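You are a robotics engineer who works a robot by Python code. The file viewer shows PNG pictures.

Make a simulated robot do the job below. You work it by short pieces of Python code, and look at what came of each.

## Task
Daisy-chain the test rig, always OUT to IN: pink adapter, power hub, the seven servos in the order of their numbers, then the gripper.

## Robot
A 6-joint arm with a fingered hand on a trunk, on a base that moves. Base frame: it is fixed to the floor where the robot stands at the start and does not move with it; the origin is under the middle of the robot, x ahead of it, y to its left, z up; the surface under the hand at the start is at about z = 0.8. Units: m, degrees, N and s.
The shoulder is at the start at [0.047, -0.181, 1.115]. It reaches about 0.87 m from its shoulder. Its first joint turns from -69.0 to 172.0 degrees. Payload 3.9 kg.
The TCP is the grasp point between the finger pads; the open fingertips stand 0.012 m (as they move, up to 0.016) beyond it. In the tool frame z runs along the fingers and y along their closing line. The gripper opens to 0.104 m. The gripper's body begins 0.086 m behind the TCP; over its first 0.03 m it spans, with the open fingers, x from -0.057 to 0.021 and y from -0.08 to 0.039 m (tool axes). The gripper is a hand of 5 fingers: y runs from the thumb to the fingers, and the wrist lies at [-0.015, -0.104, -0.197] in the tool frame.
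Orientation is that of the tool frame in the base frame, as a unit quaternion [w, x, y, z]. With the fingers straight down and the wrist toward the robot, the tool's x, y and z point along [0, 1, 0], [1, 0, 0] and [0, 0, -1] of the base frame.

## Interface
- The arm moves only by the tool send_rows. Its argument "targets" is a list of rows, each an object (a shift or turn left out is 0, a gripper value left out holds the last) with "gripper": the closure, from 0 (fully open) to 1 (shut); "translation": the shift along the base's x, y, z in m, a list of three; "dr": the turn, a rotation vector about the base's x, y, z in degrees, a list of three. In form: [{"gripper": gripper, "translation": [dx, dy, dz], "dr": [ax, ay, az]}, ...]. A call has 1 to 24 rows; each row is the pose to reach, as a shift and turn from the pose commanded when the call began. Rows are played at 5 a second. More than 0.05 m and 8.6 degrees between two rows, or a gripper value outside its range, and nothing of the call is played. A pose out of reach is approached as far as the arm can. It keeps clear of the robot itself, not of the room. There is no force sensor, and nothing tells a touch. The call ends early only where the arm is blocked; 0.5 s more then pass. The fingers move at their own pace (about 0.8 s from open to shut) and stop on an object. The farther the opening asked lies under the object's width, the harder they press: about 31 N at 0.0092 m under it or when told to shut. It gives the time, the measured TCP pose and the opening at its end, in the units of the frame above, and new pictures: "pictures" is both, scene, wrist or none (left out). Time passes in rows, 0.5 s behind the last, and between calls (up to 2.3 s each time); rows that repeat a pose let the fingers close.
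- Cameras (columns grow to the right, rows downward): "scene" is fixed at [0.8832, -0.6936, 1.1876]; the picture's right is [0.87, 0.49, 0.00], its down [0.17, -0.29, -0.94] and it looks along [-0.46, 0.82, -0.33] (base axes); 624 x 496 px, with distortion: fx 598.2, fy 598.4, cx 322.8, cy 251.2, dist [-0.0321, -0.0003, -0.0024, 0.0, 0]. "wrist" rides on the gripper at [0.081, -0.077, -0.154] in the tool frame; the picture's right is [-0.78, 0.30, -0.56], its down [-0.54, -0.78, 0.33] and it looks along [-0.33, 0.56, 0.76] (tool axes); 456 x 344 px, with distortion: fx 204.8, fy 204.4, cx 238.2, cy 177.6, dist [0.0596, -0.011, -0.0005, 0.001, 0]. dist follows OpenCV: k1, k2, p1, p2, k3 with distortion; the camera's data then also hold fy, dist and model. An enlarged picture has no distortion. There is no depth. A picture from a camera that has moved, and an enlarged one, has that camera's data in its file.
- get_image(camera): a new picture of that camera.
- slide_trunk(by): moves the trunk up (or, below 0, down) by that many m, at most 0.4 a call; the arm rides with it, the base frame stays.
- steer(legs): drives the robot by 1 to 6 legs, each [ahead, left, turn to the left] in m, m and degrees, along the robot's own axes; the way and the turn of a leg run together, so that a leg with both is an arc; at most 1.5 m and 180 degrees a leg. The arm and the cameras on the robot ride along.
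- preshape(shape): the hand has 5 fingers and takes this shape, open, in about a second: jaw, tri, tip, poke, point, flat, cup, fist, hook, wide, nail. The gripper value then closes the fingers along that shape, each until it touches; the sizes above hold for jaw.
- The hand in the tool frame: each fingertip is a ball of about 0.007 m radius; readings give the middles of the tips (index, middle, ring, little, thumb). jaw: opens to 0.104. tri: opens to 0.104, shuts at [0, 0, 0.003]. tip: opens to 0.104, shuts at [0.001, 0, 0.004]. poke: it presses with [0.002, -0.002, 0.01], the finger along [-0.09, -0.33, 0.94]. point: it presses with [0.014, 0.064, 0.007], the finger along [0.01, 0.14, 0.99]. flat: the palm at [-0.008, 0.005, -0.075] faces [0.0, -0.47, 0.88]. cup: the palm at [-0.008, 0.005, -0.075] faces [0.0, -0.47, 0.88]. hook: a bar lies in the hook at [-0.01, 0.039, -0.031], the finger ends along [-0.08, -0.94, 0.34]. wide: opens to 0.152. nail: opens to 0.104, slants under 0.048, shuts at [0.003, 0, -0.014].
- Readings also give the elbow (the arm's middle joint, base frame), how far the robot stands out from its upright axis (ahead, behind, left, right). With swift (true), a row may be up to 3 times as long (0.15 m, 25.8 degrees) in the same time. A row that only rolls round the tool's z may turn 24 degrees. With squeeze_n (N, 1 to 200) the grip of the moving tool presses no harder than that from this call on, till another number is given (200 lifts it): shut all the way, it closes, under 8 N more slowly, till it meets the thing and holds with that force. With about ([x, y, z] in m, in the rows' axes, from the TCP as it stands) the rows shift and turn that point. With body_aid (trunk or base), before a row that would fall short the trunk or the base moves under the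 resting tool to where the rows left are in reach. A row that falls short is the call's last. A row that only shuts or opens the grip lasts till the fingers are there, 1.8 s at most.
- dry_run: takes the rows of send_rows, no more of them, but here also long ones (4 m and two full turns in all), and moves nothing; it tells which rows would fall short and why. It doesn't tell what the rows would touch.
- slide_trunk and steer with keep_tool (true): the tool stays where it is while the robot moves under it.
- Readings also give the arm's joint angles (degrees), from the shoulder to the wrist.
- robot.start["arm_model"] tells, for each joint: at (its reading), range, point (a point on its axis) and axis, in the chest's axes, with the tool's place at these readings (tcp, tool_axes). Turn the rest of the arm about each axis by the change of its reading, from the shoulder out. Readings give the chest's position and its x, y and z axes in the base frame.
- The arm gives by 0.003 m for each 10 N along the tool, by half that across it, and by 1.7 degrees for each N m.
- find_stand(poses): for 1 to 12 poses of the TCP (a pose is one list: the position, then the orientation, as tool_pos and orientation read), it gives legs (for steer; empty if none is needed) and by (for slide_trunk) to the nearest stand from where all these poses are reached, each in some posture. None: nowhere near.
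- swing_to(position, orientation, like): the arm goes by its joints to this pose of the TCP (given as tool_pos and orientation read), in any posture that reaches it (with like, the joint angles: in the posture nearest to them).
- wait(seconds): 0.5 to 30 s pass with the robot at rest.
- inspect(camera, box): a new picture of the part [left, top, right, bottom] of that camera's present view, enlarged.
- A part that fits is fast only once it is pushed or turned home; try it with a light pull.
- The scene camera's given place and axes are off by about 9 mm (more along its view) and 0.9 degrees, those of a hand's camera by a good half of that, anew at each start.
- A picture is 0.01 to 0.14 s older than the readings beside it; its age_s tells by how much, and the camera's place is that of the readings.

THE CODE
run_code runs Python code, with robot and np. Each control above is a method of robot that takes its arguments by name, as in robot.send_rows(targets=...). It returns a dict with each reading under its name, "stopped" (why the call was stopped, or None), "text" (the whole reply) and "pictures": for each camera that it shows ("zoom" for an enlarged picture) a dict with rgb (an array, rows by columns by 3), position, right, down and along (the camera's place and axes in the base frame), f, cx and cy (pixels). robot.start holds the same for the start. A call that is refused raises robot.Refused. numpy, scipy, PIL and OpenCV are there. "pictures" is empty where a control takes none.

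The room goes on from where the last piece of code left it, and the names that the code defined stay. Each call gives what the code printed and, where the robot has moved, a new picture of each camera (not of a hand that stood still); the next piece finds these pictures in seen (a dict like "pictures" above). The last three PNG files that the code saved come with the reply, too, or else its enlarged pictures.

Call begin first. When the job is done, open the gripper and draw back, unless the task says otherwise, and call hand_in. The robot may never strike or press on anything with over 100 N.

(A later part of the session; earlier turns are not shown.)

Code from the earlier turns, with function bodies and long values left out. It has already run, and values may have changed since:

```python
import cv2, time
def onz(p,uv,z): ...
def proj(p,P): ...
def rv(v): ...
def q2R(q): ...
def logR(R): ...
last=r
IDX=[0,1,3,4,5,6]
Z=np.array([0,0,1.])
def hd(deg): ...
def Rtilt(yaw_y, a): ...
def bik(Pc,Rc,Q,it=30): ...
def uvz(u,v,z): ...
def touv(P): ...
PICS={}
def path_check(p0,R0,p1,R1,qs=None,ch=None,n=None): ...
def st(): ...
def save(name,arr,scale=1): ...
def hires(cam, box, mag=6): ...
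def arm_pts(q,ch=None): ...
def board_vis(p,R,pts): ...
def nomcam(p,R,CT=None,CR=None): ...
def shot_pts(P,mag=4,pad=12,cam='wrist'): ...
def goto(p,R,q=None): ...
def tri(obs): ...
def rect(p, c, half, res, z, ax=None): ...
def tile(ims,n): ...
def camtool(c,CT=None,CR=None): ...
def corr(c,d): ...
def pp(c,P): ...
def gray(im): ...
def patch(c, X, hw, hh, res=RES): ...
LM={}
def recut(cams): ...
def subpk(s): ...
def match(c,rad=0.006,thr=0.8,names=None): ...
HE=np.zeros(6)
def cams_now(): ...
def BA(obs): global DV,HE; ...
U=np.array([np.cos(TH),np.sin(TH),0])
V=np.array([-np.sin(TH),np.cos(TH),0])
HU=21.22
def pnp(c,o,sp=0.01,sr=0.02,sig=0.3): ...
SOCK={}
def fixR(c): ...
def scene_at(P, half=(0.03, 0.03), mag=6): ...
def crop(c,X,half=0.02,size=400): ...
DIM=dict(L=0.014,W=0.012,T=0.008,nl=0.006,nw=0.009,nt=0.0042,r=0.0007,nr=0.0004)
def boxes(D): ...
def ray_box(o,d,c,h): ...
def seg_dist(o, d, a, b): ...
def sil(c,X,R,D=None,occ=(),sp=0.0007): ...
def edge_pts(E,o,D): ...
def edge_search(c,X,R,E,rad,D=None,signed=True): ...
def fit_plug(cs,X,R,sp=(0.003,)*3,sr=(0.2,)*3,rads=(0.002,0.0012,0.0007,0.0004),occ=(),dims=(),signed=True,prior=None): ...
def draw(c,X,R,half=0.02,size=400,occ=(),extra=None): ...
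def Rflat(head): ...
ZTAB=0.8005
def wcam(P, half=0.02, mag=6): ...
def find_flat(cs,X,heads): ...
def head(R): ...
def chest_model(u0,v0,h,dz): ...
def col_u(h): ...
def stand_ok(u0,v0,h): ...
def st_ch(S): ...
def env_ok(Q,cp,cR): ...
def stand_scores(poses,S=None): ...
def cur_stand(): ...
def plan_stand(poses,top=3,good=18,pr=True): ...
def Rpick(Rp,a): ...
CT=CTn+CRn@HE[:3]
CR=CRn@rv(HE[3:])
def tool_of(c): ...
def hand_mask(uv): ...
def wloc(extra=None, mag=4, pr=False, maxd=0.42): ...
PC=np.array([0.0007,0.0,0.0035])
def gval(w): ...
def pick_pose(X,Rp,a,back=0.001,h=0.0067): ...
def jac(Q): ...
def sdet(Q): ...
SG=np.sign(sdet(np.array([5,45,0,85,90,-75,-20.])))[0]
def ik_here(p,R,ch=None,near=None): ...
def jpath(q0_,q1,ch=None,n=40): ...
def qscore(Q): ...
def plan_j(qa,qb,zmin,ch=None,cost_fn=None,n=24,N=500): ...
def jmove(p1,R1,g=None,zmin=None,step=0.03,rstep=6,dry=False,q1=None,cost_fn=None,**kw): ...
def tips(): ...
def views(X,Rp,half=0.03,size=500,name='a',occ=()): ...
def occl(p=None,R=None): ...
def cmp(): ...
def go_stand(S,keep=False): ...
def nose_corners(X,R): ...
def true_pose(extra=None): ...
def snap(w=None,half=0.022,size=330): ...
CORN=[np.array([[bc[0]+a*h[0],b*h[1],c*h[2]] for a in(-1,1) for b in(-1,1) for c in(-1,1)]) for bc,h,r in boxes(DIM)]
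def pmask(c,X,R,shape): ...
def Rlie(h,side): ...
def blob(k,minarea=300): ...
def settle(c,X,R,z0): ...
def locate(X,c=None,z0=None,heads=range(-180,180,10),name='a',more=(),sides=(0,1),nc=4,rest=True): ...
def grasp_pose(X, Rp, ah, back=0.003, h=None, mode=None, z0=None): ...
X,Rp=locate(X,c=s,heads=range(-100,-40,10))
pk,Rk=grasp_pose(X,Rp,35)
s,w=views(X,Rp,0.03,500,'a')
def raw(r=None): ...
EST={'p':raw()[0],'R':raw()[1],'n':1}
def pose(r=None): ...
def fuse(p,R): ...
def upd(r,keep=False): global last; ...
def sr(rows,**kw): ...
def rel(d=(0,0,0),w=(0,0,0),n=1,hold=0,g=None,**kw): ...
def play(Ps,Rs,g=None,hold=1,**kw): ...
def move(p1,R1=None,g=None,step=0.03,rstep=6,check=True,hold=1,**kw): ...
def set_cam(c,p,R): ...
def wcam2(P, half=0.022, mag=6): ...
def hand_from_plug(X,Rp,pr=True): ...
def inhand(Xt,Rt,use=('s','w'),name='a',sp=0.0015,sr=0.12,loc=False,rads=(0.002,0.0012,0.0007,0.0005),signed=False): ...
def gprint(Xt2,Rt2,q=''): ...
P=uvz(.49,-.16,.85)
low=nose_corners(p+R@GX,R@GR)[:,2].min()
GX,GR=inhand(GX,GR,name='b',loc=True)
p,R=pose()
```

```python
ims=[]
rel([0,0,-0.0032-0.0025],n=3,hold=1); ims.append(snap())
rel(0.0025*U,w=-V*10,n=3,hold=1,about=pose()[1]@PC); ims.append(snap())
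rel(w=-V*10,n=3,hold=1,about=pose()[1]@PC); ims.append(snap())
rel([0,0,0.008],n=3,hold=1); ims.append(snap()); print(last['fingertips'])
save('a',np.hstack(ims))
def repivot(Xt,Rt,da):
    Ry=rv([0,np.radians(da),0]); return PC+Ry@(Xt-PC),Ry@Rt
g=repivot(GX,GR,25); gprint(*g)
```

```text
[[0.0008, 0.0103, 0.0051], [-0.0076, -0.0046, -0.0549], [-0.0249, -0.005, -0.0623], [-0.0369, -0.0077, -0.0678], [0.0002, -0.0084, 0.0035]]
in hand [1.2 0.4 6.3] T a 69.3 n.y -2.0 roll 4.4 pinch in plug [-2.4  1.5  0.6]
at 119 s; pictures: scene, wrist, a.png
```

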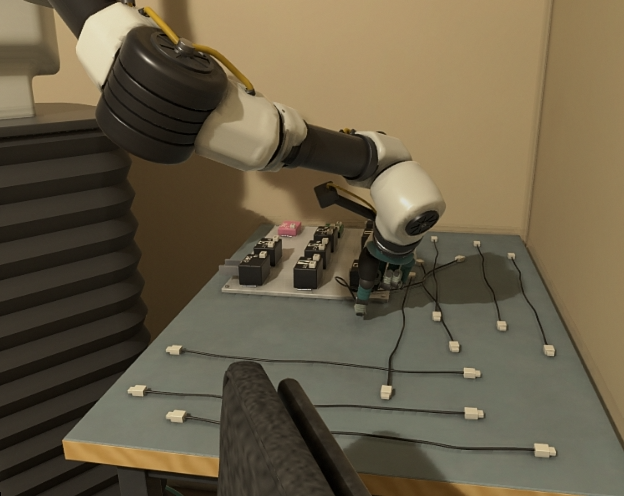

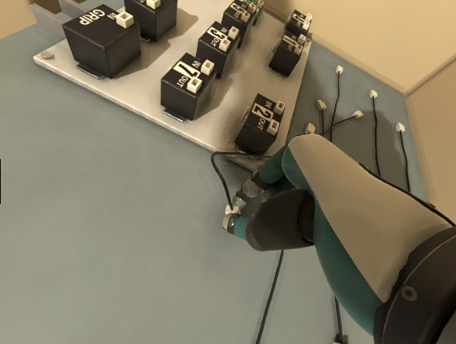

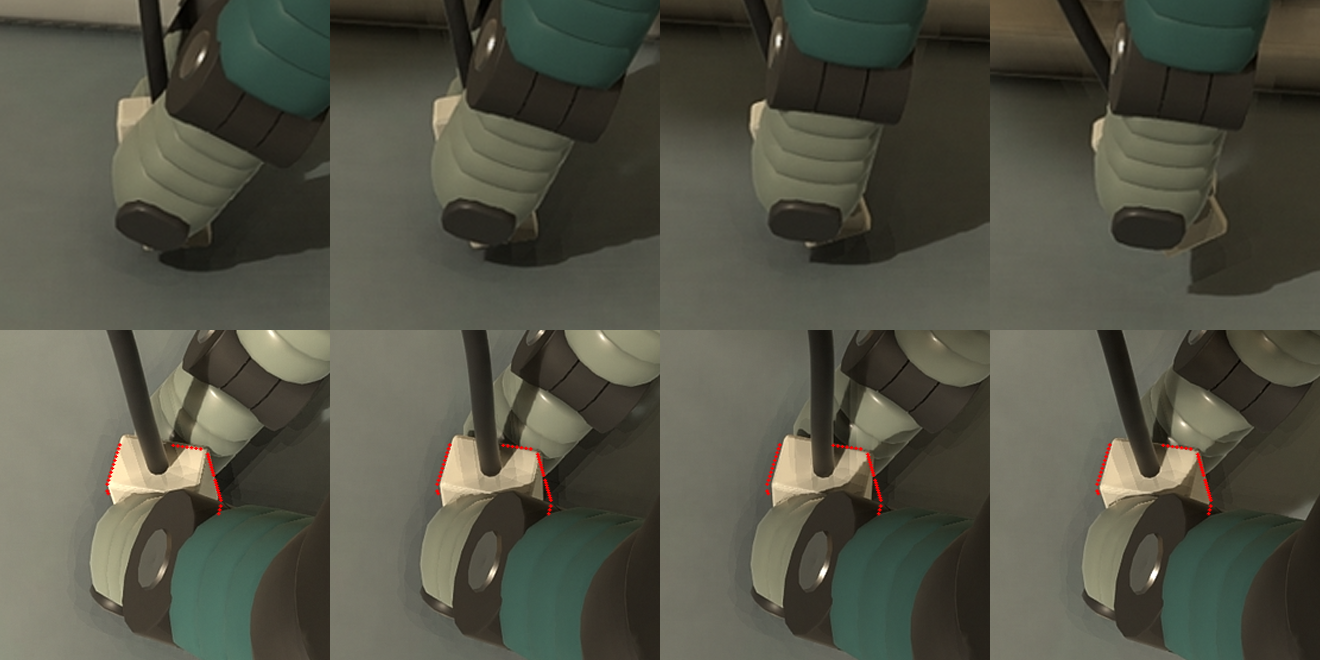

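```python
ims=[]
rel(-0.0025*U,w=V*20,n=4,hold=1,about=pose()[1]@PC)
rel([0,0,-0.008],n=3,hold=1); ims.append(snap())
rel(g=1.0,squeeze_n=1.5,hold=2); ims.append(snap()); print(last['fingertips'])
rel(0.0025*U,w=-V*20,n=6,hold=1,about=pose()[1]@PC); ims.append(snap())
rel(g=1.0,squeeze_n=7,hold=2)
rel([0,0,0.008],n=3,hold=1); ims.append(snap()); print(last['fingertips'])
save('a',np.hstack(ims))
```

```text
[[0.0008, 0.0103, 0.0051], [-0.0085, -0.0034, -0.0519], [-0.0251, -0.0052, -0.0596], [-0.0357, -0.0076, -0.066], [0.0008, -0.01, 0.0047]]
[[0.0012, 0.011, 0.0056], [-0.0093, -0.0034, -0.053], [-0.0257, -0.0058, -0.0596], [-0.0364, -0.0076, -0.0662], [-0.0006, -0.0074, 0.0037]]
at 127 s; pictures: scene, wrist, a.png
```

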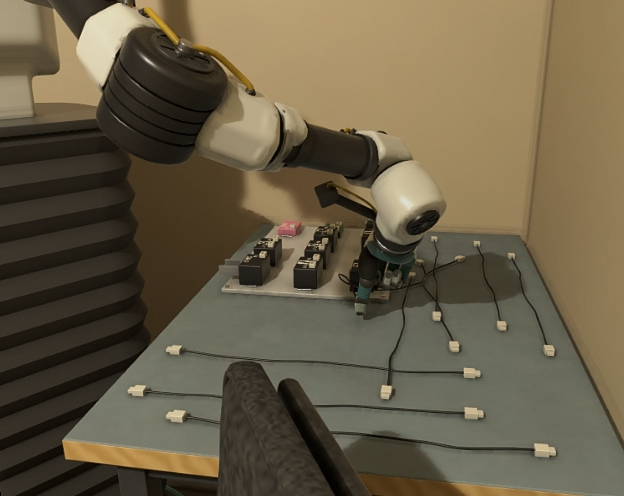

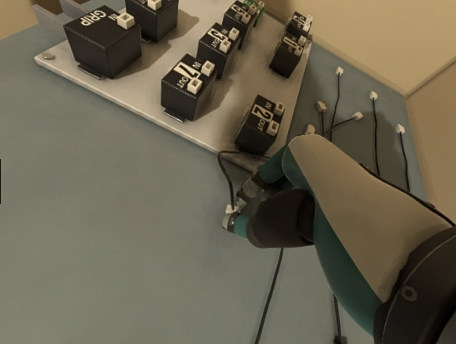

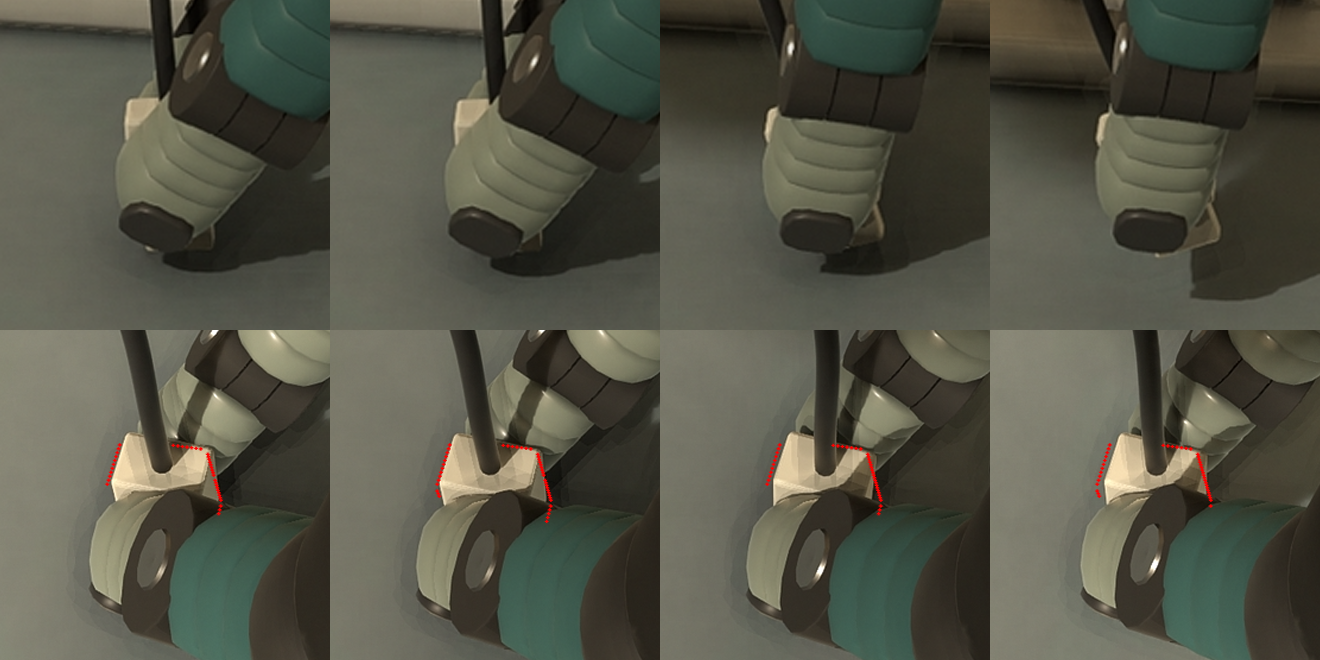

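```python
GX,GR=inhand(*repivot(GX,GR,12),loc=True,sr=0.2,rads=(0.003,0.002,0.001,0.0006))
def ins_pose(sock,GX,GR,hgt=0.0,yh=None):
    # tool pose with the nose tip hgt above the socket's mouth
    T=abs(GR[1,2])>abs(GR[1,1]); yh=(0 if T else 90) if yh is None else yh; y=hd(HU+yh); k=2 if T else 1
    Rp=np.zeros((3,3)); Rp[:,0]=-Z; Rp[:,k]=y*np.sign(GR[1,k]); Rp[:,3-k]=np.cross(Rp[:,0],Rp[:,k])*(1 if k==1 else -1)
    R=Rp@GR.T; X=SOCK[sock]+Z*(hgt+DIM['L']/2+DIM['nl']); return X-R@GX,R
for s_ in ('HUBIN','LINKOUT'):
    print(s_); plan_stand([ins_pose(s_,GX,GR,-0.006),ins_pose(s_,GX,GR,0.08)])
```

```text
in hand [0.3 0.6 5.6] T a 54.0 n.y -0.4 roll 3.3 pinch in plug [-1.9  0.9  0.6] [(38, 42), (28, 37)]
HUBIN
feasible 80 current -99
   [ -0.08  -0.17 105.     0.2 ] 30 [[1, 15, 84, -28, -55, 114], [2, 19, 100, -21, -70, 106]]
   [ -0.045  -0.123 105.      0.2  ] 25 [[-9, 13, 95, -32, -58, 115], [-8, 16, 110, -25, -72, 107]]
   [ -0.045  -0.17  115.      0.2  ] 23 [[-11, 21, 93, -27, -62, 126], [-12, 29, 109, -19, -77, 122]]
LINKOUT
feasible 24 current -99
   [ -0.12  -0.17 115.     0.2 ] 19 [[-17, 20, 100, -30, -64, 128], [-18, 28, 116, -21, -79, 124]]
   [ -0.16   -0.218 105.      0.2  ] 32 [[3, 13, 83, -30, -56, 113], [4, 15, 99, -24, -70, 104]]
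   [ -0.12   -0.218 115.      0.2  ] 25 [[-8, 18, 93, -30, -63, 124], [-8, 23, 108, -22, -78, 118]]
at 127 s; pictures: a.png
```

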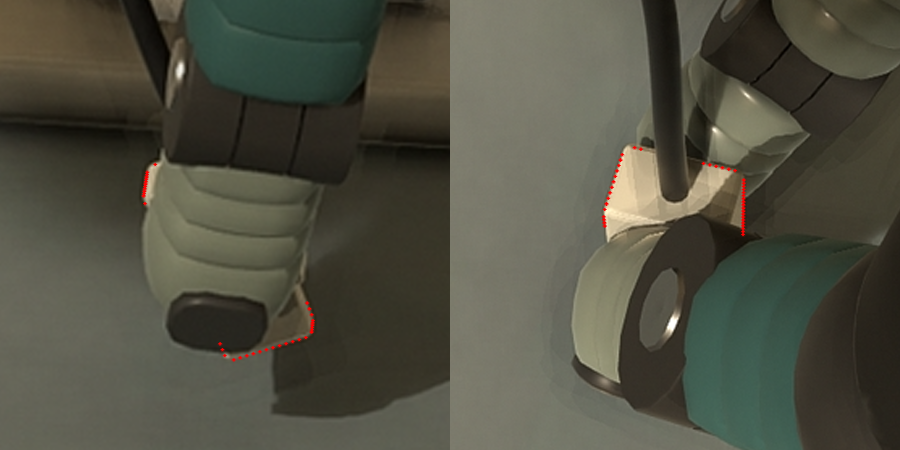

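```python
def plug_world():
    p,R=pose(); return p+R@GX,R@GR
def relocal(pr=True):
    p,R=pose(); w=wloc([p+0.02*k for k in (U,-U,V,-V)])
    if w['n']>=3:
        p2,R2=tool_of(w); EST.update(p=p2,R=R2,n=4)
        if pr: print('reloc',(touv(p2-p)*1000).round(1),w['n'],round(w['e'],2))
    else: print('reloc failed',w['n'])
    return w
Rh=Rtilt(HU+90,-35)
nc=touv(nose_corners(Rh@GX,Rh@GR)); tgt=uvz(0.4645-0.0012-nc[:,0].max(),-0.0405-nc[:,1].mean(),0.8446-0.0035-nc[:,2].mean())
move(pose()[0]+0.06*Z,Rh); move(tgt+0.02*Z-0.004*U); relocal(); move(tgt-0.003*U); relocal(); move(tgt)
ims=[snap()]
rel(g=1.0,squeeze_n=1.5,hold=1)
rel(w=-V*24,n=7,hold=1,about=pose()[1]@PC); ims.append(snap())
rel(g=1.0,squeeze_n=7,hold=2); ims.append(snap())
rel(-0.005*U,n=2); rel([0,0,0.02],n=3,hold=1); ims.append(snap())
save('b',np.hstack(ims))
GX,GR=inhand(*repivot(GX,GR,16),loc=True,sr=0.2,rads=(0.003,0.002,0.001,0.0006))
```

```text
reloc [ 0.1  0.3 -0.9] 24 0.11
reloc [0.3 0.7 0.5] 23 0.08
in hand [1.8 0.4 3.9] T a 65.6 n.y 5.5 roll 6.0 pinch in plug [0.  1.1 0.5] [(36, 45), (8, 20)]
at 138 s; pictures: scene, wrist, b.png, a.png
```

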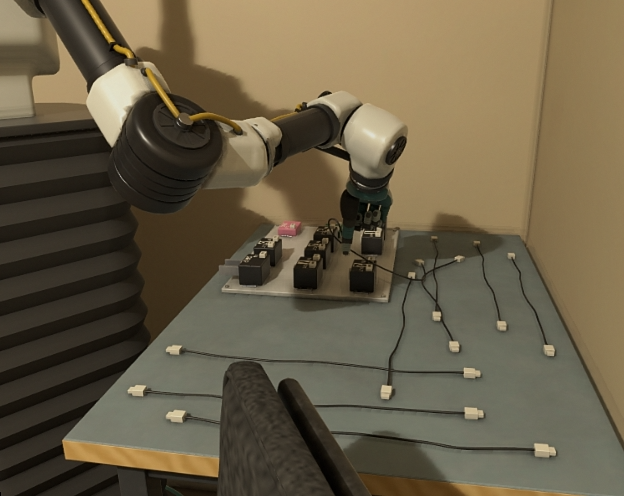

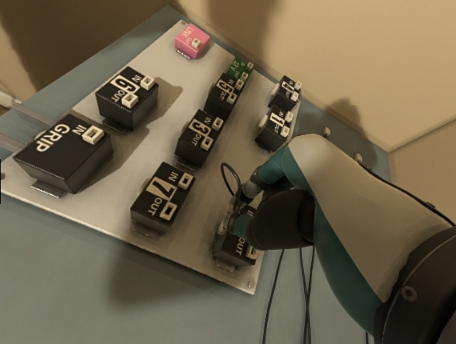

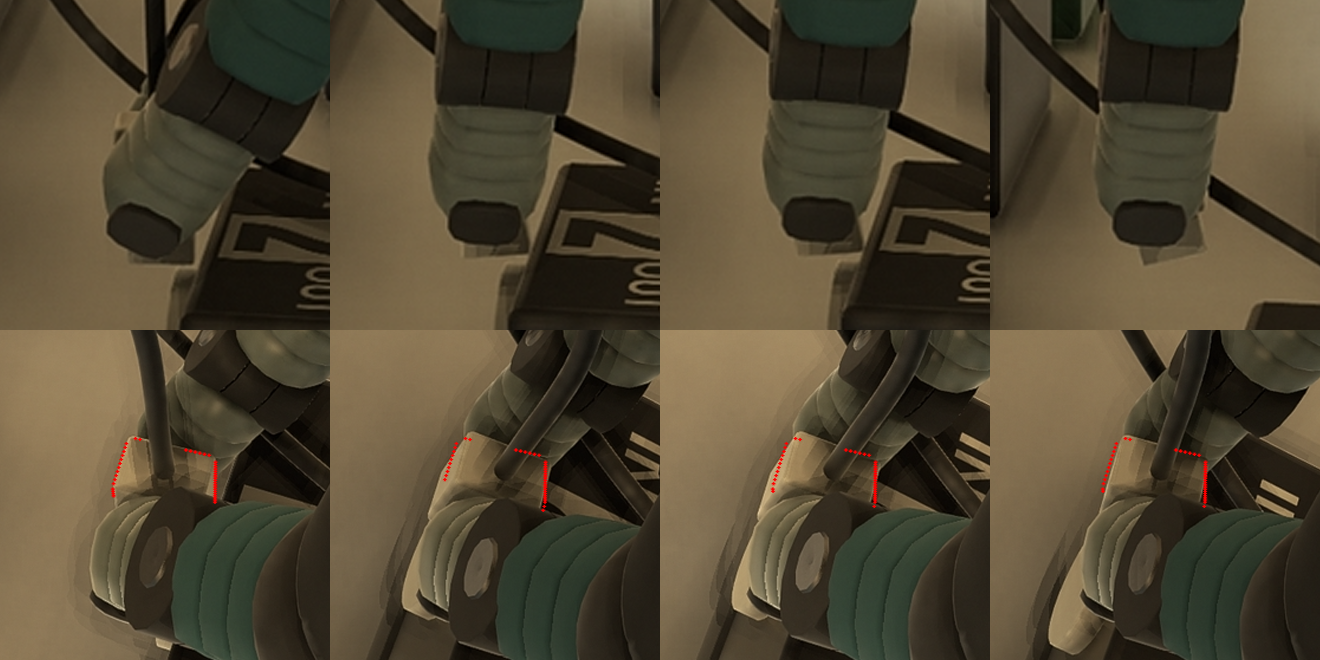

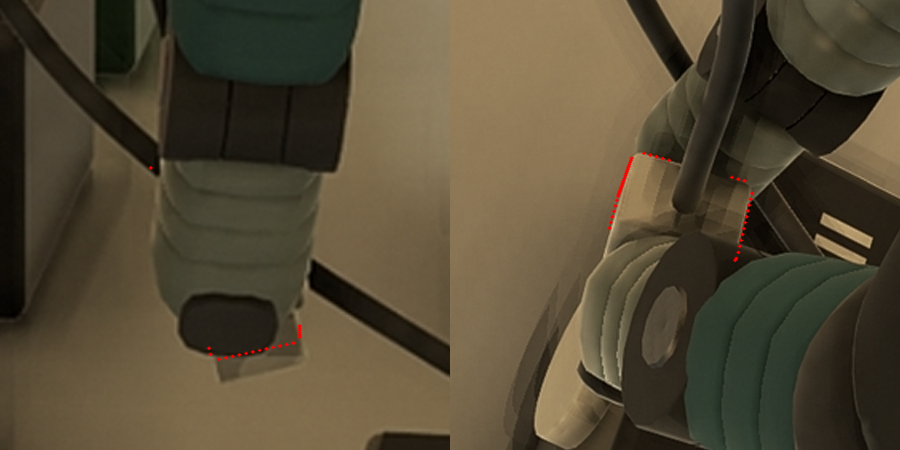

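```python
def to_tool(c,p,R):
    o={k:v for k,v in c.items() if k not in('gs','gl')}; o.update(position=R.T@(c['position']-p),right=R.T@c['right'],down=R.T@c['down'],along=R.T@c['along']); return o
def grab_views(loc=True):
    if loc: relocal()
    p,R=pose(); X=p+R@GX; w=set_cam(wcam([X],0.022),p,R); s=scene_at(X,(0.028,0.028))
    return [to_tool(s,p,R),to_tool(w,p,R)]
def fit_views(vs,Xt,Rt,name='a',sp=0.0015,sr=0.1,rads=(0.002,0.0012,0.0007,0.0005),multi=True,size=330):
    oc=occl(np.zeros(3),np.eye(3)); best=None
    starts=[(Xt,Rt)]
    if multi: starts+=[repivot(Xt,Rt,d) for d in (-8,8)]+[(Xt+Rt[:,0]*d,Rt) for d in (-0.0015,0.0015)]
    for X0,R0 in starts:
        o=fit_plug(vs,X0.copy(),R0.copy(),sp=(sp,)*3,sr=(sr,)*3,rads=rads,occ=oc,signed=False,prior=(Xt,Rt)); s=sum(a-0.5*(b-a) for a,b in o[3])
        if best is None or s>best[0]: best=(s,o)
    X,R,_,q=best[1]; gprint(X,R,q)
    if name: save(name,tile([draw(c,X,R,0.02,size,occ=oc) for c in vs],4 if len(vs)>3 else len(vs)))
    return X,R
M=uvz(0.46,-0.17,0.85)
move(pose()[0]+0.02*Z); move(M+0.04*Z,Rtilt(HU+90,-22)); move(M)
vs=grab_views()
jmove(M,Rtilt(HU+35,0)); st(); vs+=grab_views()
GX,GR=fit_views(vs,*repivot(np.array([0.0003,0.0006,0.0056]),GR@np.eye(3),0))
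```

```text
reloc [0.2 0.1 0.4] 19 0.09
t 144.9 uvz [ 0.4594 -0.1694  0.8499] w 0.0 q [-39.6, 49.1, 0.0, 118.5, 4.3, -47.6, 59.7] base [0.021, -0.1671, 75.6] trunk [-0.425, 0.032]
reloc [0.5 0.6 0.1] 5 0.09
in hand [0.5 0.7 5.9] T a 64.3 n.y -3.5 roll 3.0 pinch in plug [-2.2  0.8  0.8] [(12, 25), (31, 41), (53, 61), (16, 41)]
at 145 s; pictures: scene, wrist, a.png
```

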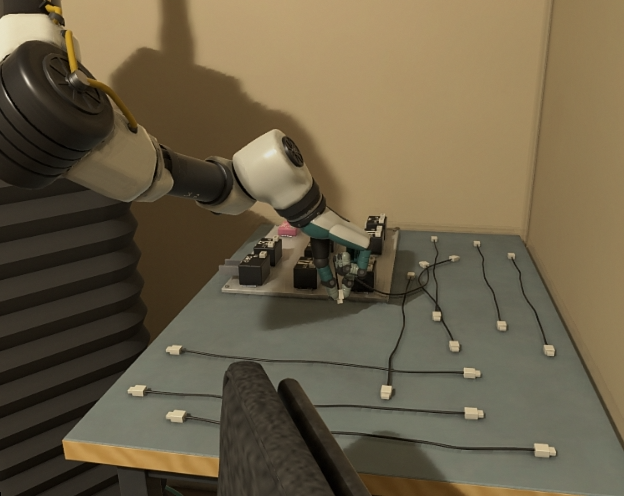

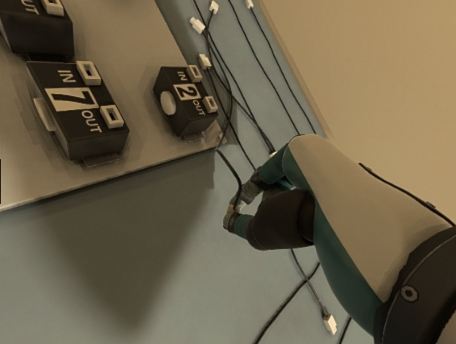

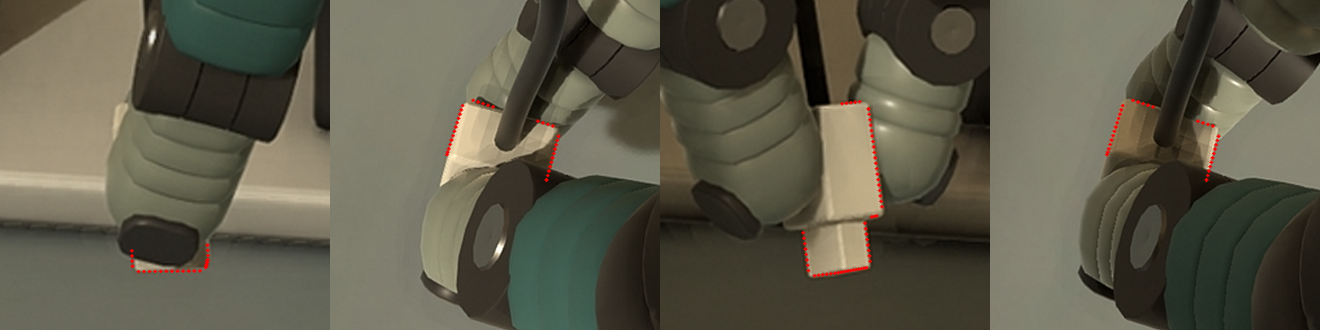

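```python
rel(g=1.0,squeeze_n=15,hold=2); print(last['fingertips'])
vs=grab_views(); GX,GR=fit_views(vs,GX,GR)
def shared_pose(S,ptgt,Rtgt,zs=(0.94,0.98),ok_fn=None):
    c=cur_stand(); Ss=[c]
    if S[3]>c[3]: Ss+=[np.r_[c[:3],S[3]]]
    dz=max(S[3],c[3]); Ss+=[np.r_[c[:2],c[2]+a*(S[2]-c[2]),dz] for a in (0.5,1)]+[np.r_[c[:2]+a*(S[:2]-c[:2]),S[2],dz] for a in (0.5,1)]+[np.array(S,float)]
    p0,R0=pose(); w=logR(Rtgt@R0.T)
    Rs=[rv(w*a)@R0 for a in (0,0.33,0.67,1)]+[Rtilt(HU+y,a) for y in (0,30,60,90) for a in (-25,0,25)]
    Ps=[uvz(u,v,z) for u in np.arange(0.35,0.71,0.05) for v in np.arange(-0.3,0.22,0.05) for z in zs]
    if ok_fn: Ps=[p for p in Ps if ok_fn(p)]
    P=np.repeat(np.array(Ps),len(Rs),0); R=np.tile(np.array(Rs),(len(Ps),1,1)); sc=np.full(len(P),99.); Q=np.tile(np.array(last['joint angles']),(len(P),1)); al=np.arange(len(P)); Q0=None
    for k,s in enumerate(Ss):
        cp,cR=chest_model(*s); Qn,e=bik((P[al]-cp)@cR,cR.T@R[al],Q[al],25)
        s_=np.where((e<1e-3)&env_ok(Qn,np.tile(cp,(len(al),1)),np.tile(cR,(len(al),1,1))),qscore(Qn),-99); sc[al]=np.minimum(sc[al],s_); Q[al]=Qn; al=al[s_>3]
        if k==0: Q0=Q.copy()
        if not len(al): return None
    ang=lambda A,B:np.arccos(np.clip((np.einsum('nij,ij->n',A,B)-1)/2,-1,1))
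    cost=10*(np.linalg.norm(P-p0,axis=1)+np.linalg.norm(P-ptgt,axis=1))+2*(ang(R,R0)+ang(R,Rtgt))-np.minimum(sc,15)*0.5; cost[sc<=3]=999
    i=cost.argmin(); print('shared',touv(P[i]),round(sc[i]),Q0[i][IDX].round(),Q[i][IDX].round()); return P[i],R[i],Q0[i]
S,sc,Qs=plan_stand([ins_pose('HUBIN',GX,GR,-0.006),ins_pose('HUBIN',GX,GR,0.1)])
sh=shared_pose(S,*ins_pose('HUBIN',GX,GR,0.1))
```

```text
[[0.0006, 0.0097, 0.0041], [-0.0077, -0.0032, -0.0567], [-0.0245, -0.0052, -0.0633], [-0.0355, -0.0057, -0.0686], [0.0002, -0.0071, 0.0045]]
reloc [ 0.4 -0.1  0.1] 5 0.09
in hand [0.4 0.6 5.8] T a 64.1 n.y -0.1 roll 3.0 pinch in plug [-2.2  0.7  0.6] [(61, 61), (23, 27)]
feasible 86 current -99
   [ -0.08  -0.17 105.     0.2 ] 31 [[6, 14, 83, -24, -66, 102], [9, 18, 100, -18, -84, 95]]
   [ -0.045  -0.17  115.      0.2  ] 22 [[-6, 21, 93, -21, -73, 114], [-5, 30, 111, -12, -91, 110]]
   [ -0.08   -0.123 105.      0.2  ] 25 [[-3, 17, 92, -22, -67, 104], [-1, 24, 110, -14, -86, 99]]
shared [0.6  0.2  0.98] 18 [ 48.   4.  56.  -8. -69.  18.] [ 12.  53.  81.  27. -70.  45.]
at 146 s; pictures: scene, wrist, a.png
```

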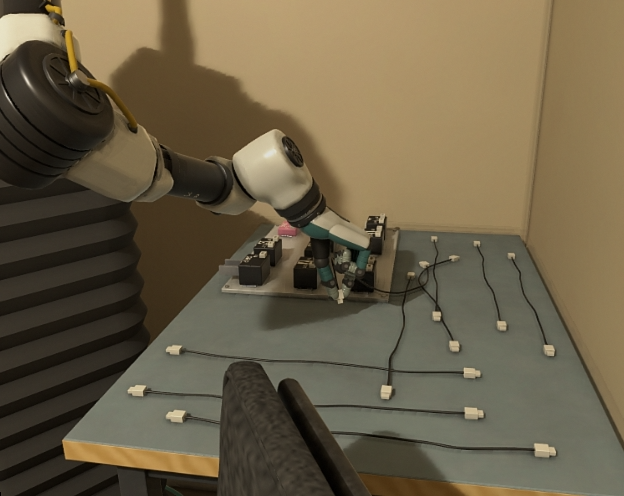

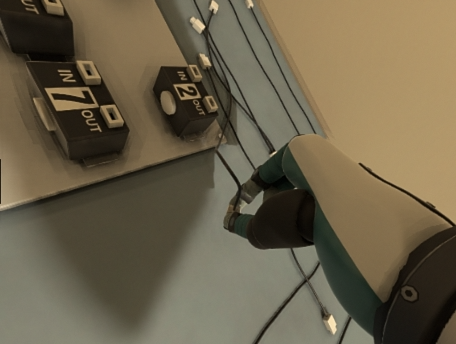

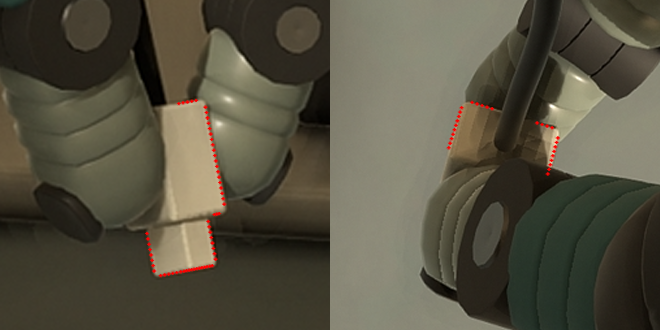

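```python
jmove(uvz(0.55,-0.1,0.98),Rtilt(HU+30,0),zmin=0.9); st()
go_stand([-0.075,-0.165,103,0.2]); st()
p,R=ins_pose('HUBIN',GX,GR,0.08); print(jmove(p,R,dry=True,zmin=0.96)); jmove(p,R,zmin=0.96); st()
move(*ins_pose('HUBIN',GX,GR,0.03)); relocal(); st()
s=scene_at(SOCK['HUBIN']+0.025*Z,(0.07,0.06),4); save('a',s['rgb'])
```

```text
t 147.8 uvz [ 0.5507 -0.1005  0.9799] w 0.0 q [-22.3, 71.0, 0.0, 120.8, 28.5, -60.5, 65.5] base [0.021, -0.1671, 75.6] trunk [-0.425, 0.032]
stand [ -0.079  -0.169 103.1     0.2  ]
t 150.7 uvz [0.4177 0.1661 0.9822] w 0.0 q [-23.3, 72.5, 0.0, 120.8, 28.8, -59.3, 67.0] base [-0.0125, -0.1857, 103.1] trunk [-0.425, 0.032]
q1 [  9.  15.  97. -20. -79.  94.] viol 0.00 z 0.928..0.986 u 0.40..0.42 v 0.17..0.26 det 0.04
[[0.4177 0.1661 0.9822]
 [0.4226 0.1776 0.978 ]
 [0.4196 0.1873 0.9774]
 [0.415  0.1955 0.9805]
 [0.4125 0.2025 0.9847]
 [0.4133 0.2092 0.986 ]
 [0.4158 0.2178 0.9797]
 [0.4148 0.2318 0.9612]
 [0.4    0.2565 0.9277]]
t 154.3 uvz [0.4002 0.256  0.9267] w 0.0 q [8.5, 15.4, 0.0, 97.1, -20.8, -79.7, 94.3] base [-0.0123, -0.1857, 103.1] trunk [-0.425, 0.032]
reloc failed 2
t 155.1 uvz [0.3997 0.2569 0.8783] w 0.0 q [7.1, 13.6, 0.0, 90.0, -23.4, -72.0, 97.8] base [-0.0123, -0.1857, 103.1] trunk [-0.425, 0.032]
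at 155 s; pictures: scene, wrist, a.png
```

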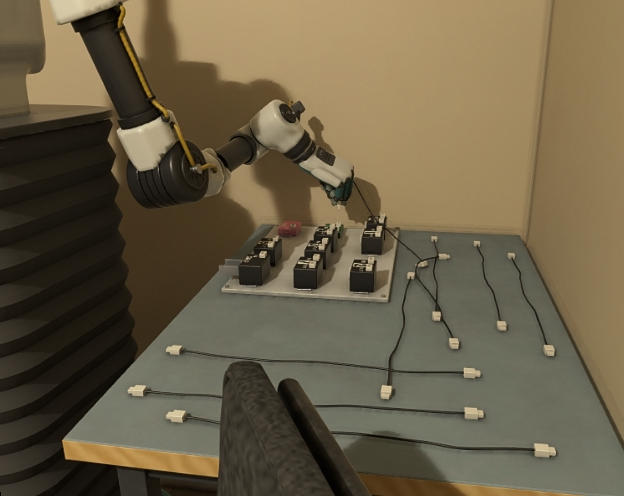

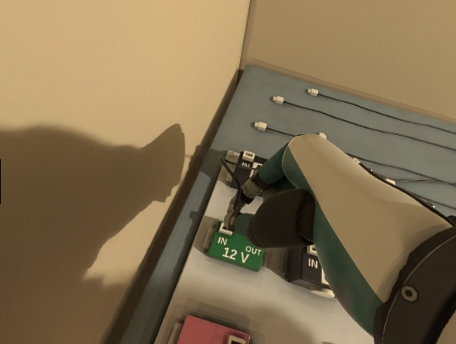

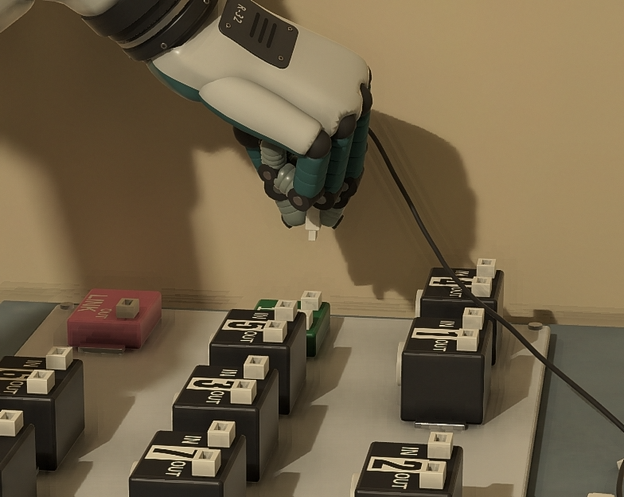

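```python
HP=np.array([(220,212),(235,192),(260,158),(290,133),(320,133),(380,168),(456,203),(456,344),(375,344),(350,310),(320,265),(312,250),(260,256),(223,238)],np.float32)
def hand_mask(uv,m=3): return np.array([cv2.pointPolygonTest(HP,(float(x),float(y)),True)>-m for x,y in uv])
def wloc(extra=None,mag=4,maxd=0.36,nmax=14):
    X=np.array([l['X'] for l in LM.values()]); p,R=pose(); c0=nomcam(p,R,CT,CR); uv=proj(c0,X); d=X-c0['position']
    ok=(d@c0['along']>0.06)&(uv[:,0]>10)&(uv[:,0]<446)&(uv[:,1]>10)&(uv[:,1]<336)&~hand_mask(uv)&(np.linalg.norm(d,axis=1)<maxd)&(-d[:,2]/np.linalg.norm(d,axis=1)>0.25)
    i=np.where(ok)[0]; i=i[np.argsort(np.linalg.norm(uv[i]-[230,215],axis=1))][:nmax]
    P=np.vstack([X[i],np.array(extra if extra is not None else p).reshape(-1,3)]); uv=proj(c0,P)
    c=corr(fixR(hires('wrist',[uv[:,0].min()-18,uv[:,1].min()-18,uv[:,0].max()+18,uv[:,1].max()+18],mag)),HE); fuse(*tool_of(c)); c=set_cam(c,*pose())
    o=match(c,0.004,0.85); c['n']=0; c['e']=9
    while len(o)>=2:
        dd,e=pnp(c,o,0.0006,0.0013,0.15)
        if e.max()>0.7: o.pop(list(o)[e.argmax()]); continue
        c=corr(c,dd); c['n']=len(o); c['e']=float(np.sqrt(np.mean(e**2))); break
    return c
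def relocal(pr=True):
    p,R=pose(); w=wloc()
    if w['n']>=2:
        p2,R2=tool_of(w); EST.update(p=p2,R=R2,n=4)
        if pr: print('reloc',(touv(p2-p)*1000).round(1),w['n'],round(w['e'],2))
    else: print('reloc failed',w['n'])
    return w
KN=[((-0.011,0.035,-0.028),(-0.009,0.008,-0.03)),((-0.028,0.033,-0.032),(-0.026,0.005,-0.036)),((-0.044,0.03,-0.04),(-0.04,0.003,-0.045))]
def occl(p=None,R=None):
    if p is None: p,R=pose()
    f=np.array(last['fingertips']); a,b=f[0],f[4]
    return [(p+R@a,p+R@(a+0.03*np.array([0.05,0.45,-0.89])),0.0072),(p+R@b,p+R@(b+0.03*np.array([0,-0.6,-0.8])),0.0085)]+[(p+R@np.array(x),p+R@np.array(y),0.009) for x,y in KN]
NT=np.array([DIM['L']/2+DIM['nl'],0,0])
def sock_pts(sock):
    return np.array([SOCK[sock]+a*0.0024*U+b*0.0048*V for a in(-1,1) for b in(-1,1)])
def measure(sock,name='a',sp=0.0005,sr=0.03,update=True,size=450,half=0.018,rads=(0.0012,0.0008,0.0005),scene=True,inside=False):
    global GX,GR
    w0=relocal(False); p,R=pose(); X0,R0=p+R@GX,R@GR
    w=set_cam(wcam([X0],0.02),p,R); s=scene_at([X0,SOCK[sock]],(0.018,0.018)); oc=occl(p,R)
    if inside: oc=oc+[(SOCK[sock]-0.004*Z+k*0.003*V,SOCK[sock]-0.004*Z+k*0.0031*V,0.005) for k in(-1,1)]
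    X,Rp,_,q=fit_plug([s,w] if scene else [w],X0.copy(),R0.copy(),sp=(sp,)*3,sr=(sr,)*3,rads=rads,occ=oc,signed=False)
    e=touv(X+Rp@NT-SOCK[sock]); n=touv(Rp[:,0]); wd=touv(Rp[:,1]); wd*=np.sign(wd[1])
    print('tip-sock mm',(e*1000).round(2),'tilt u,v',np.degrees(n[:2]).round(1),'yaw',round(np.degrees(-wd[0]),1),q,'loc',w0['n'],'| vs rigid',(touv(X+Rp@NT-X0-R0@NT)*1000).round(1))
    if update: GX,GR=R.T@(X-p),R.T@Rp
    if name: save(name,tile([draw(c,X,Rp,half,size,occ=oc,extra=sock_pts(sock)) for c in (s,w)],2))
    return e,X,Rp
relocal(); move(*ins_pose('HUBIN',GX,GR,0.012)); t=time.time(); measure('HUBIN',name='a',sp=0.001,sr=0.06); print(time.time()-t)
move(*ins_pose('HUBIN',GX,GR,0.004)); measure('HUBIN',name='b')
```

```text
reloc [ 0.3 -0.9  0.7] 5 0.05
tip-sock mm [ 0.97 -2.36 11.54] tilt u,v [-5.2 -5. ] yaw 5.1 [(37, 61), (25, 40)] loc 4 | vs rigid [-0.5 -1.8  0.4]
3.068668842315674
reloc failed 0
tip-sock mm [0.44 0.9  4.35] tilt u,v [ 1.8 -0.1] yaw -0.2 [(25, 31), (16, 39)] loc 0 | vs rigid [ 1.  -0.  -0.5]
at 157 s; pictures: scene, wrist, a.png, b.png
```

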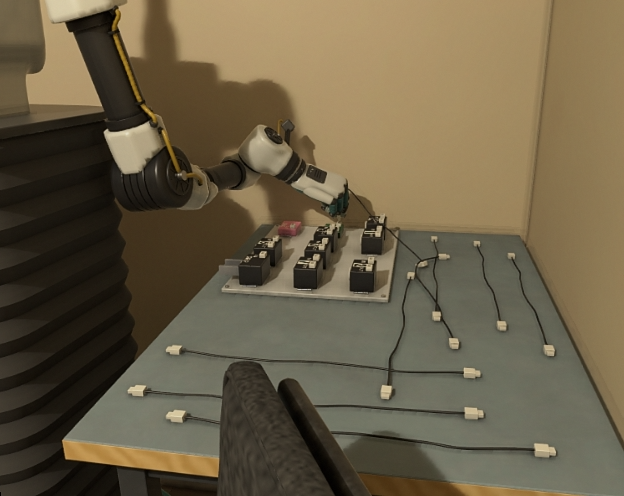

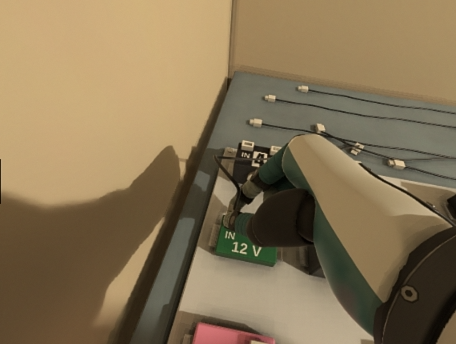

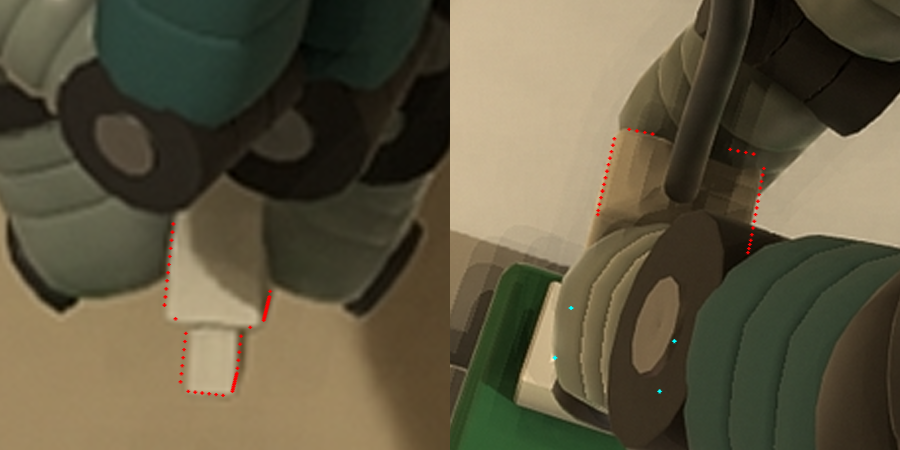

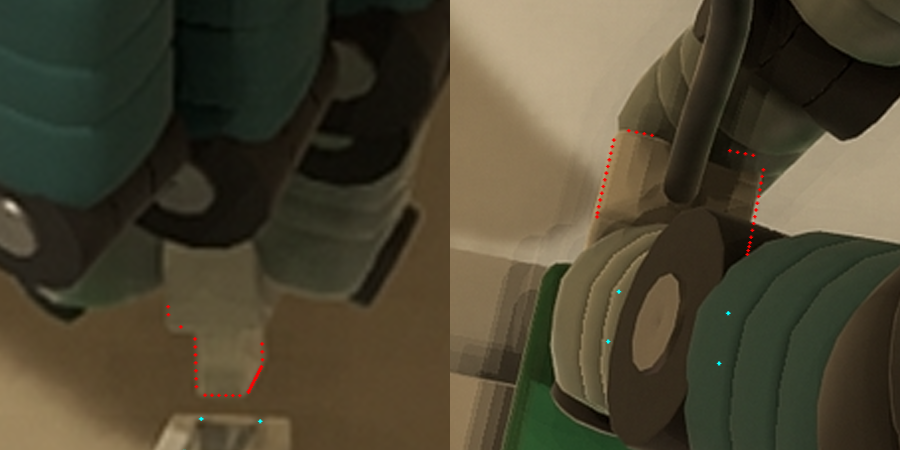

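```python
w=wloc(); print(w['n']); o=match(w,0.004,0.3); print({k:(v[0]-pp(w,LM[k]['X'])[0]).round(1).tolist()+[round(float(v[1]),2)] for k,v in o.items()})
save('a',w['rgb'])
s=scene_at(SOCK['HUBIN']+0.01*Z,(0.05,0.04)); save('b',s['rgb'],2)
```

```text
0
{'4_L': [-2.1, -1.8, 0.69], '4_IN': [-2.0, -1.9, 0.95]}
at 157 s; pictures: a.png, b.png
```

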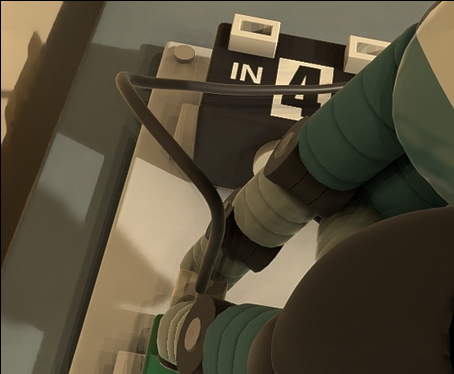

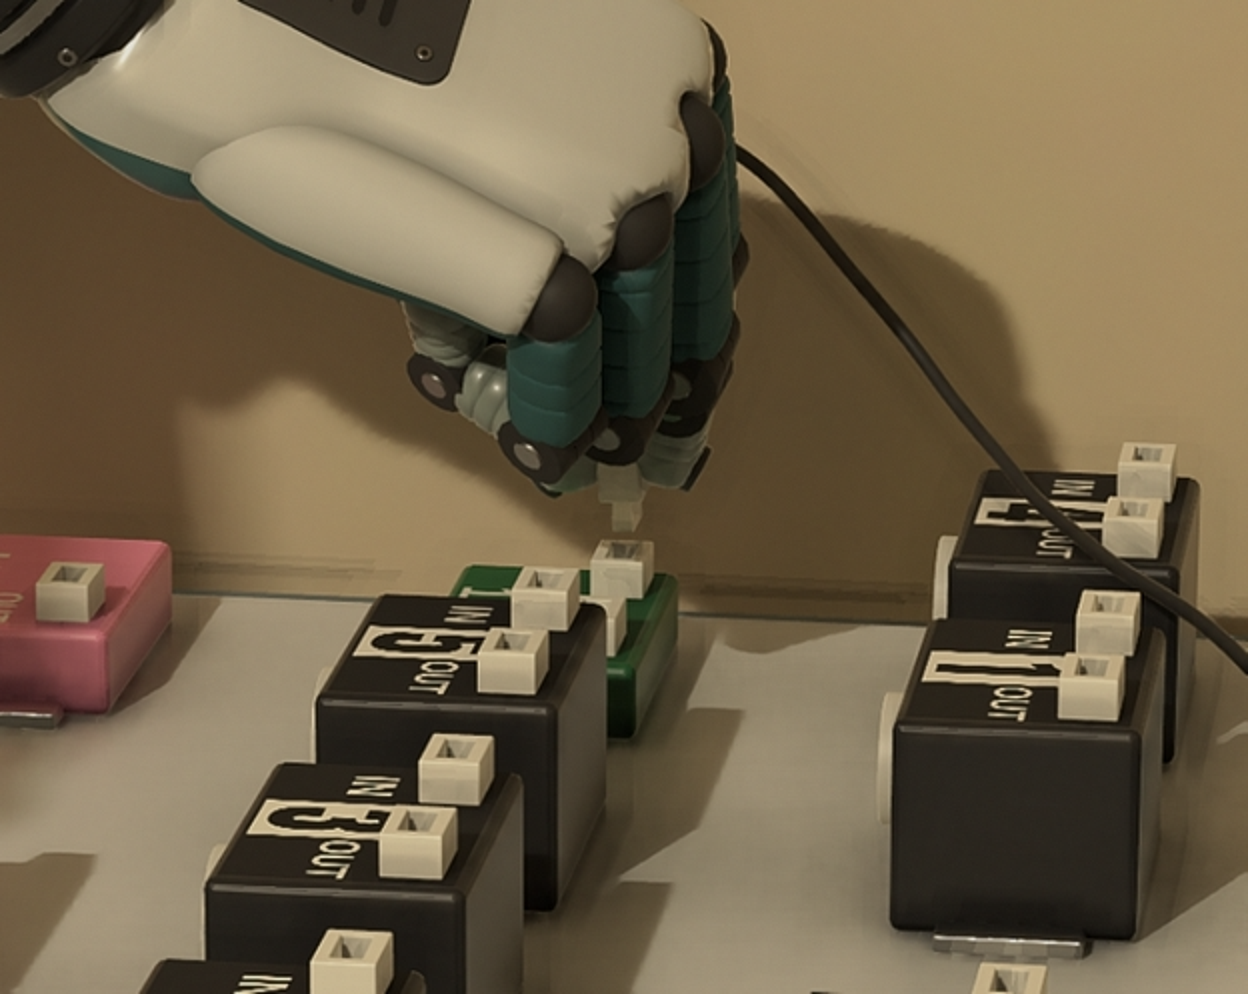

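```python
_hm=hand_mask
def hand_mask(uv,m=-16): return _hm(uv,m)
KN=[((-0.011,0.026,-0.026),(-0.009,0.002,-0.034)),((-0.028,0.016,-0.03),(-0.026,-0.006,-0.042)),((-0.044,0.002,-0.038),(-0.04,-0.012,-0.052))]
e,X,Rp=measure('HUBIN',name='a',sp=0.0008,sr=0.05,size=600)
```

```text
tip-sock mm [0.34 1.68 4.07] tilt u,v [2.1 2.3] yaw -1.2 [(29, 48), (22, 36)] loc 4 | vs rigid [-0.1  1.   0.1]
at 157 s; pictures: a.png
```

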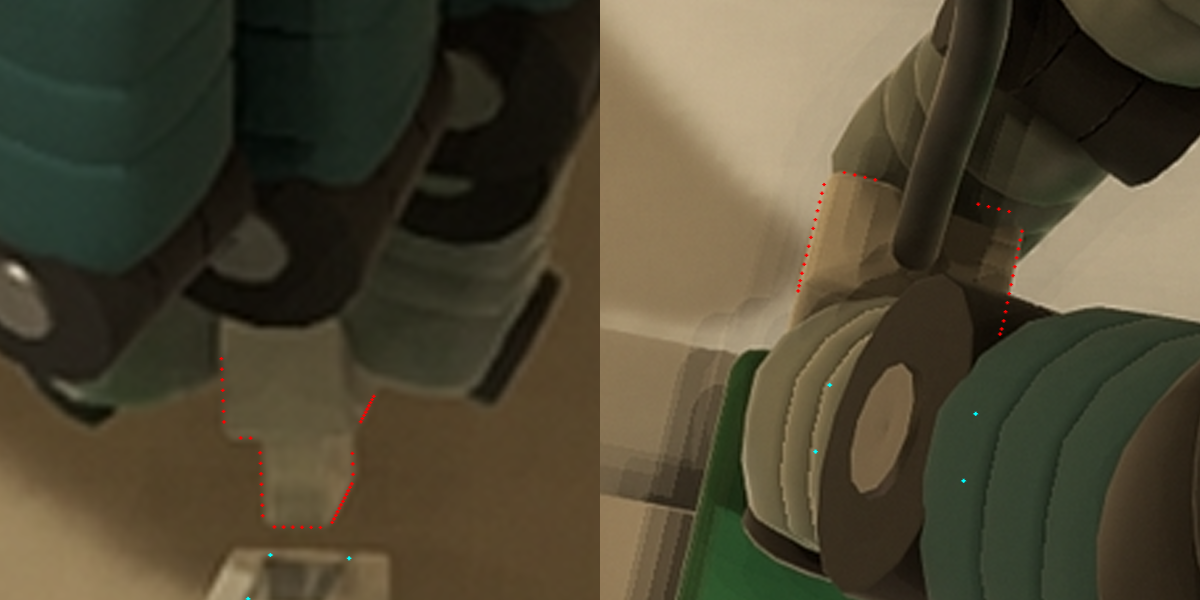

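```python
GXM,GRM=fit_views(vs,GX,GR,name=None,multi=False)
vn=grab_views(); oc=occl(np.zeros(3),np.eye(3))
o=fit_plug(vn,GXM.copy(),GRM.copy(),sp=(0.0004,)*3,sr=(0.05,0.05,0.01),rads=(0.0012,0.0008,0.0005),occ=oc,signed=False); gprint(o[0],o[1],o[3]); GX,GR=o[:2]
save('a',tile([draw(c,GXM,GRM,0.015,400,occ=oc) for c in vs+vn]+[draw(c,GX,GR,0.015,400,occ=oc) for c in vn],2))
X,Rp=plug_world(); print(touv(X+Rp@NT-SOCK['HUBIN'])*1000,np.degrees(touv(Rp[:,0])))
```

```text
in hand [0.4 0.6 5.8] T a 64.1 n.y -0.1 roll 3.1 pinch in plug [-2.2  0.7  0.6] [(60, 61), (23, 30)]
reloc [-0.   0.   0.1] 4 0.17
in hand [0.4 1.4 5.9] T a 63.5 n.y -2.8 roll 5.6 pinch in plug [-2.2  0.6  1.5] [(27, 43), (26, 42)]
[0.323  2.3768 4.2707] [  2.9026   4.3314 -57.058 ]
at 157 s; pictures: a.png
```

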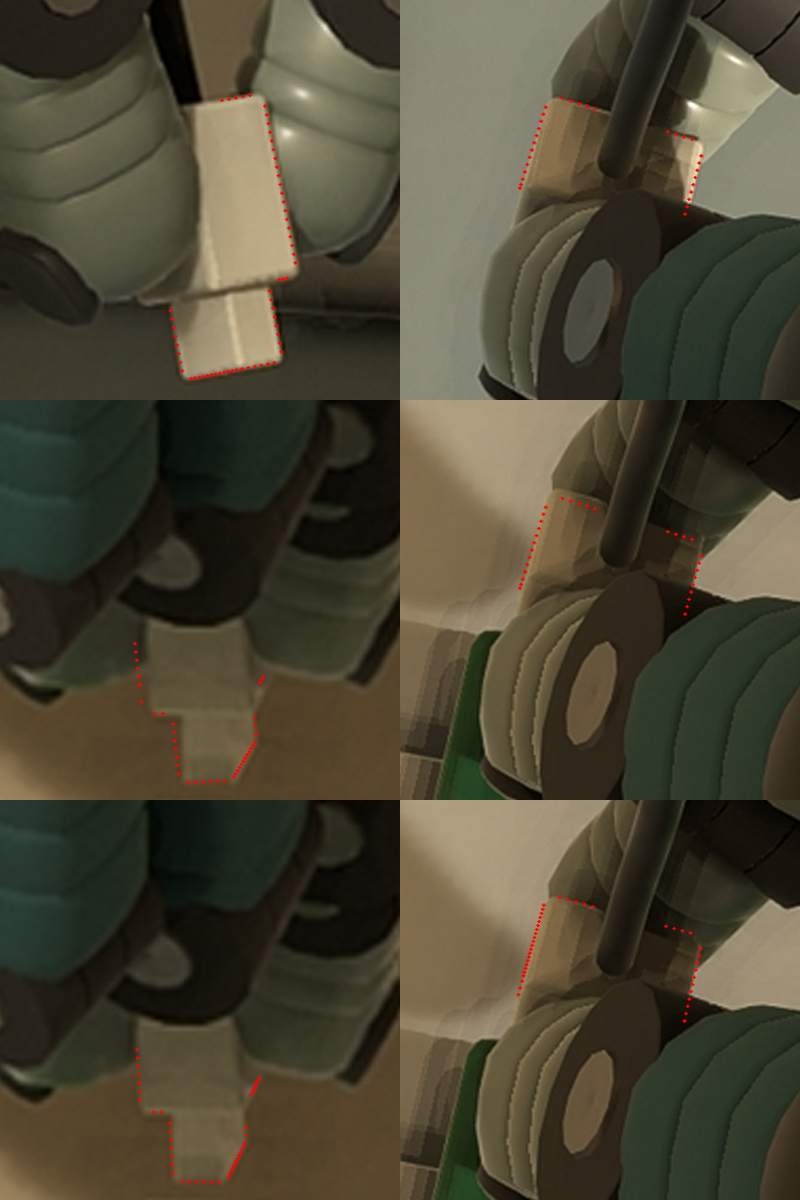

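```python
def measure(sock,name='a',sp=0.0004,sr=None,update=True,size=450,half=0.018,rads=(0.0012,0.0008,0.0005),scene=True,inside=False,pr=True):
    global GX,GR,LASTM
    w0=relocal(False); p,R=pose(); X0,R0=p+R@GX,R@GR; T=abs(GR[1,2])>abs(GR[1,1])
    sr=sr or ((0.02,0.03,0.005) if T else (0.02,0.04,0.01))
    w=set_cam(wcam([X0],0.02),p,R); s=scene_at([X0,SOCK[sock]],(0.02,0.02)); oc=occl(p,R)
    if inside: oc=oc+[(SOCK[sock]-0.0045*Z-0.0065*V,SOCK[sock]-0.0045*Z+0.003*V,0.005)]
    X,Rp,_,q=fit_plug([s,w] if scene else [w],X0.copy(),R0.copy(),sp=(sp,)*3,sr=sr,rads=rads,occ=oc,signed=False)
    e=touv(X+Rp@NT-SOCK[sock]); n=touv(Rp[:,0]); wd=touv(Rp[:,1]); wd*=np.sign(wd[1])
    if pr: print('tip-sock',(e*1000).round(2),'tilt',np.degrees(n[:2]).round(1),'yaw',round(np.degrees(-wd[0]),1),q,'loc',w0['n'],'| vs rigid',(touv(X+Rp@NT-X0-R0@NT)*1000).round(1))
    if update: GX,GR=R.T@(X-p),R.T@Rp
    LASTM=tile([draw(c,X+0.003*Rp[:,0]*0,Rp,half,size,occ=oc,extra=sock_pts(sock)) for c in (s,w)],2)
    if name: save(name,LASTM)
    return e,X,Rp
def align(sock,hgt=0.0012,tol=(0.0002,0.0003),n=6,off=(0,0),**kw):
    for k in range(n):
        p,R=ins_pose(sock,GX,GR,hgt); move(p+uvz(off[0],off[1],0),R,step=0.004); e,X,Rp=measure(sock,**kw)
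        if abs(e[0]-off[0])<tol[0] and abs(e[1]-off[1])<tol[1] and abs(e[2]-hgt)<0.001: break
    return e
align('HUBIN',0.002)
```

```text
tip-sock [-0.18 -1.24  1.06] tilt [-2. -0.] yaw 0.9 [(39, 57), (20, 43)] loc 4 | vs rigid [-0.5 -0.4  0.1]
tip-sock [0.33 0.44 2.47] tilt [-1.1  0.4] yaw 1.9 [(25, 57), (25, 43)] loc 4 | vs rigid [-0.2 -0.   0.1]
tip-sock [-0.29  0.02  1.56] tilt [-0.   0.1] yaw -0.6 [(21, 56), (25, 42)] loc 4 | vs rigid [-0.3  0.2  0. ]
tip-sock [-0.22 -0.41  1.18] tilt [-0.6 -0.4] yaw 0.5 [(26, 58), (21, 42)] loc 4 | vs rigid [ 0.2  0.1 -0.2]
tip-sock [-0.12  0.09  2.16] tilt [-1. -0.] yaw 0.4 [(31, 57), (21, 42)] loc 4 | vs rigid [-0.4  0.   0.1]
at 161 s; pictures: scene, wrist, a.png
```

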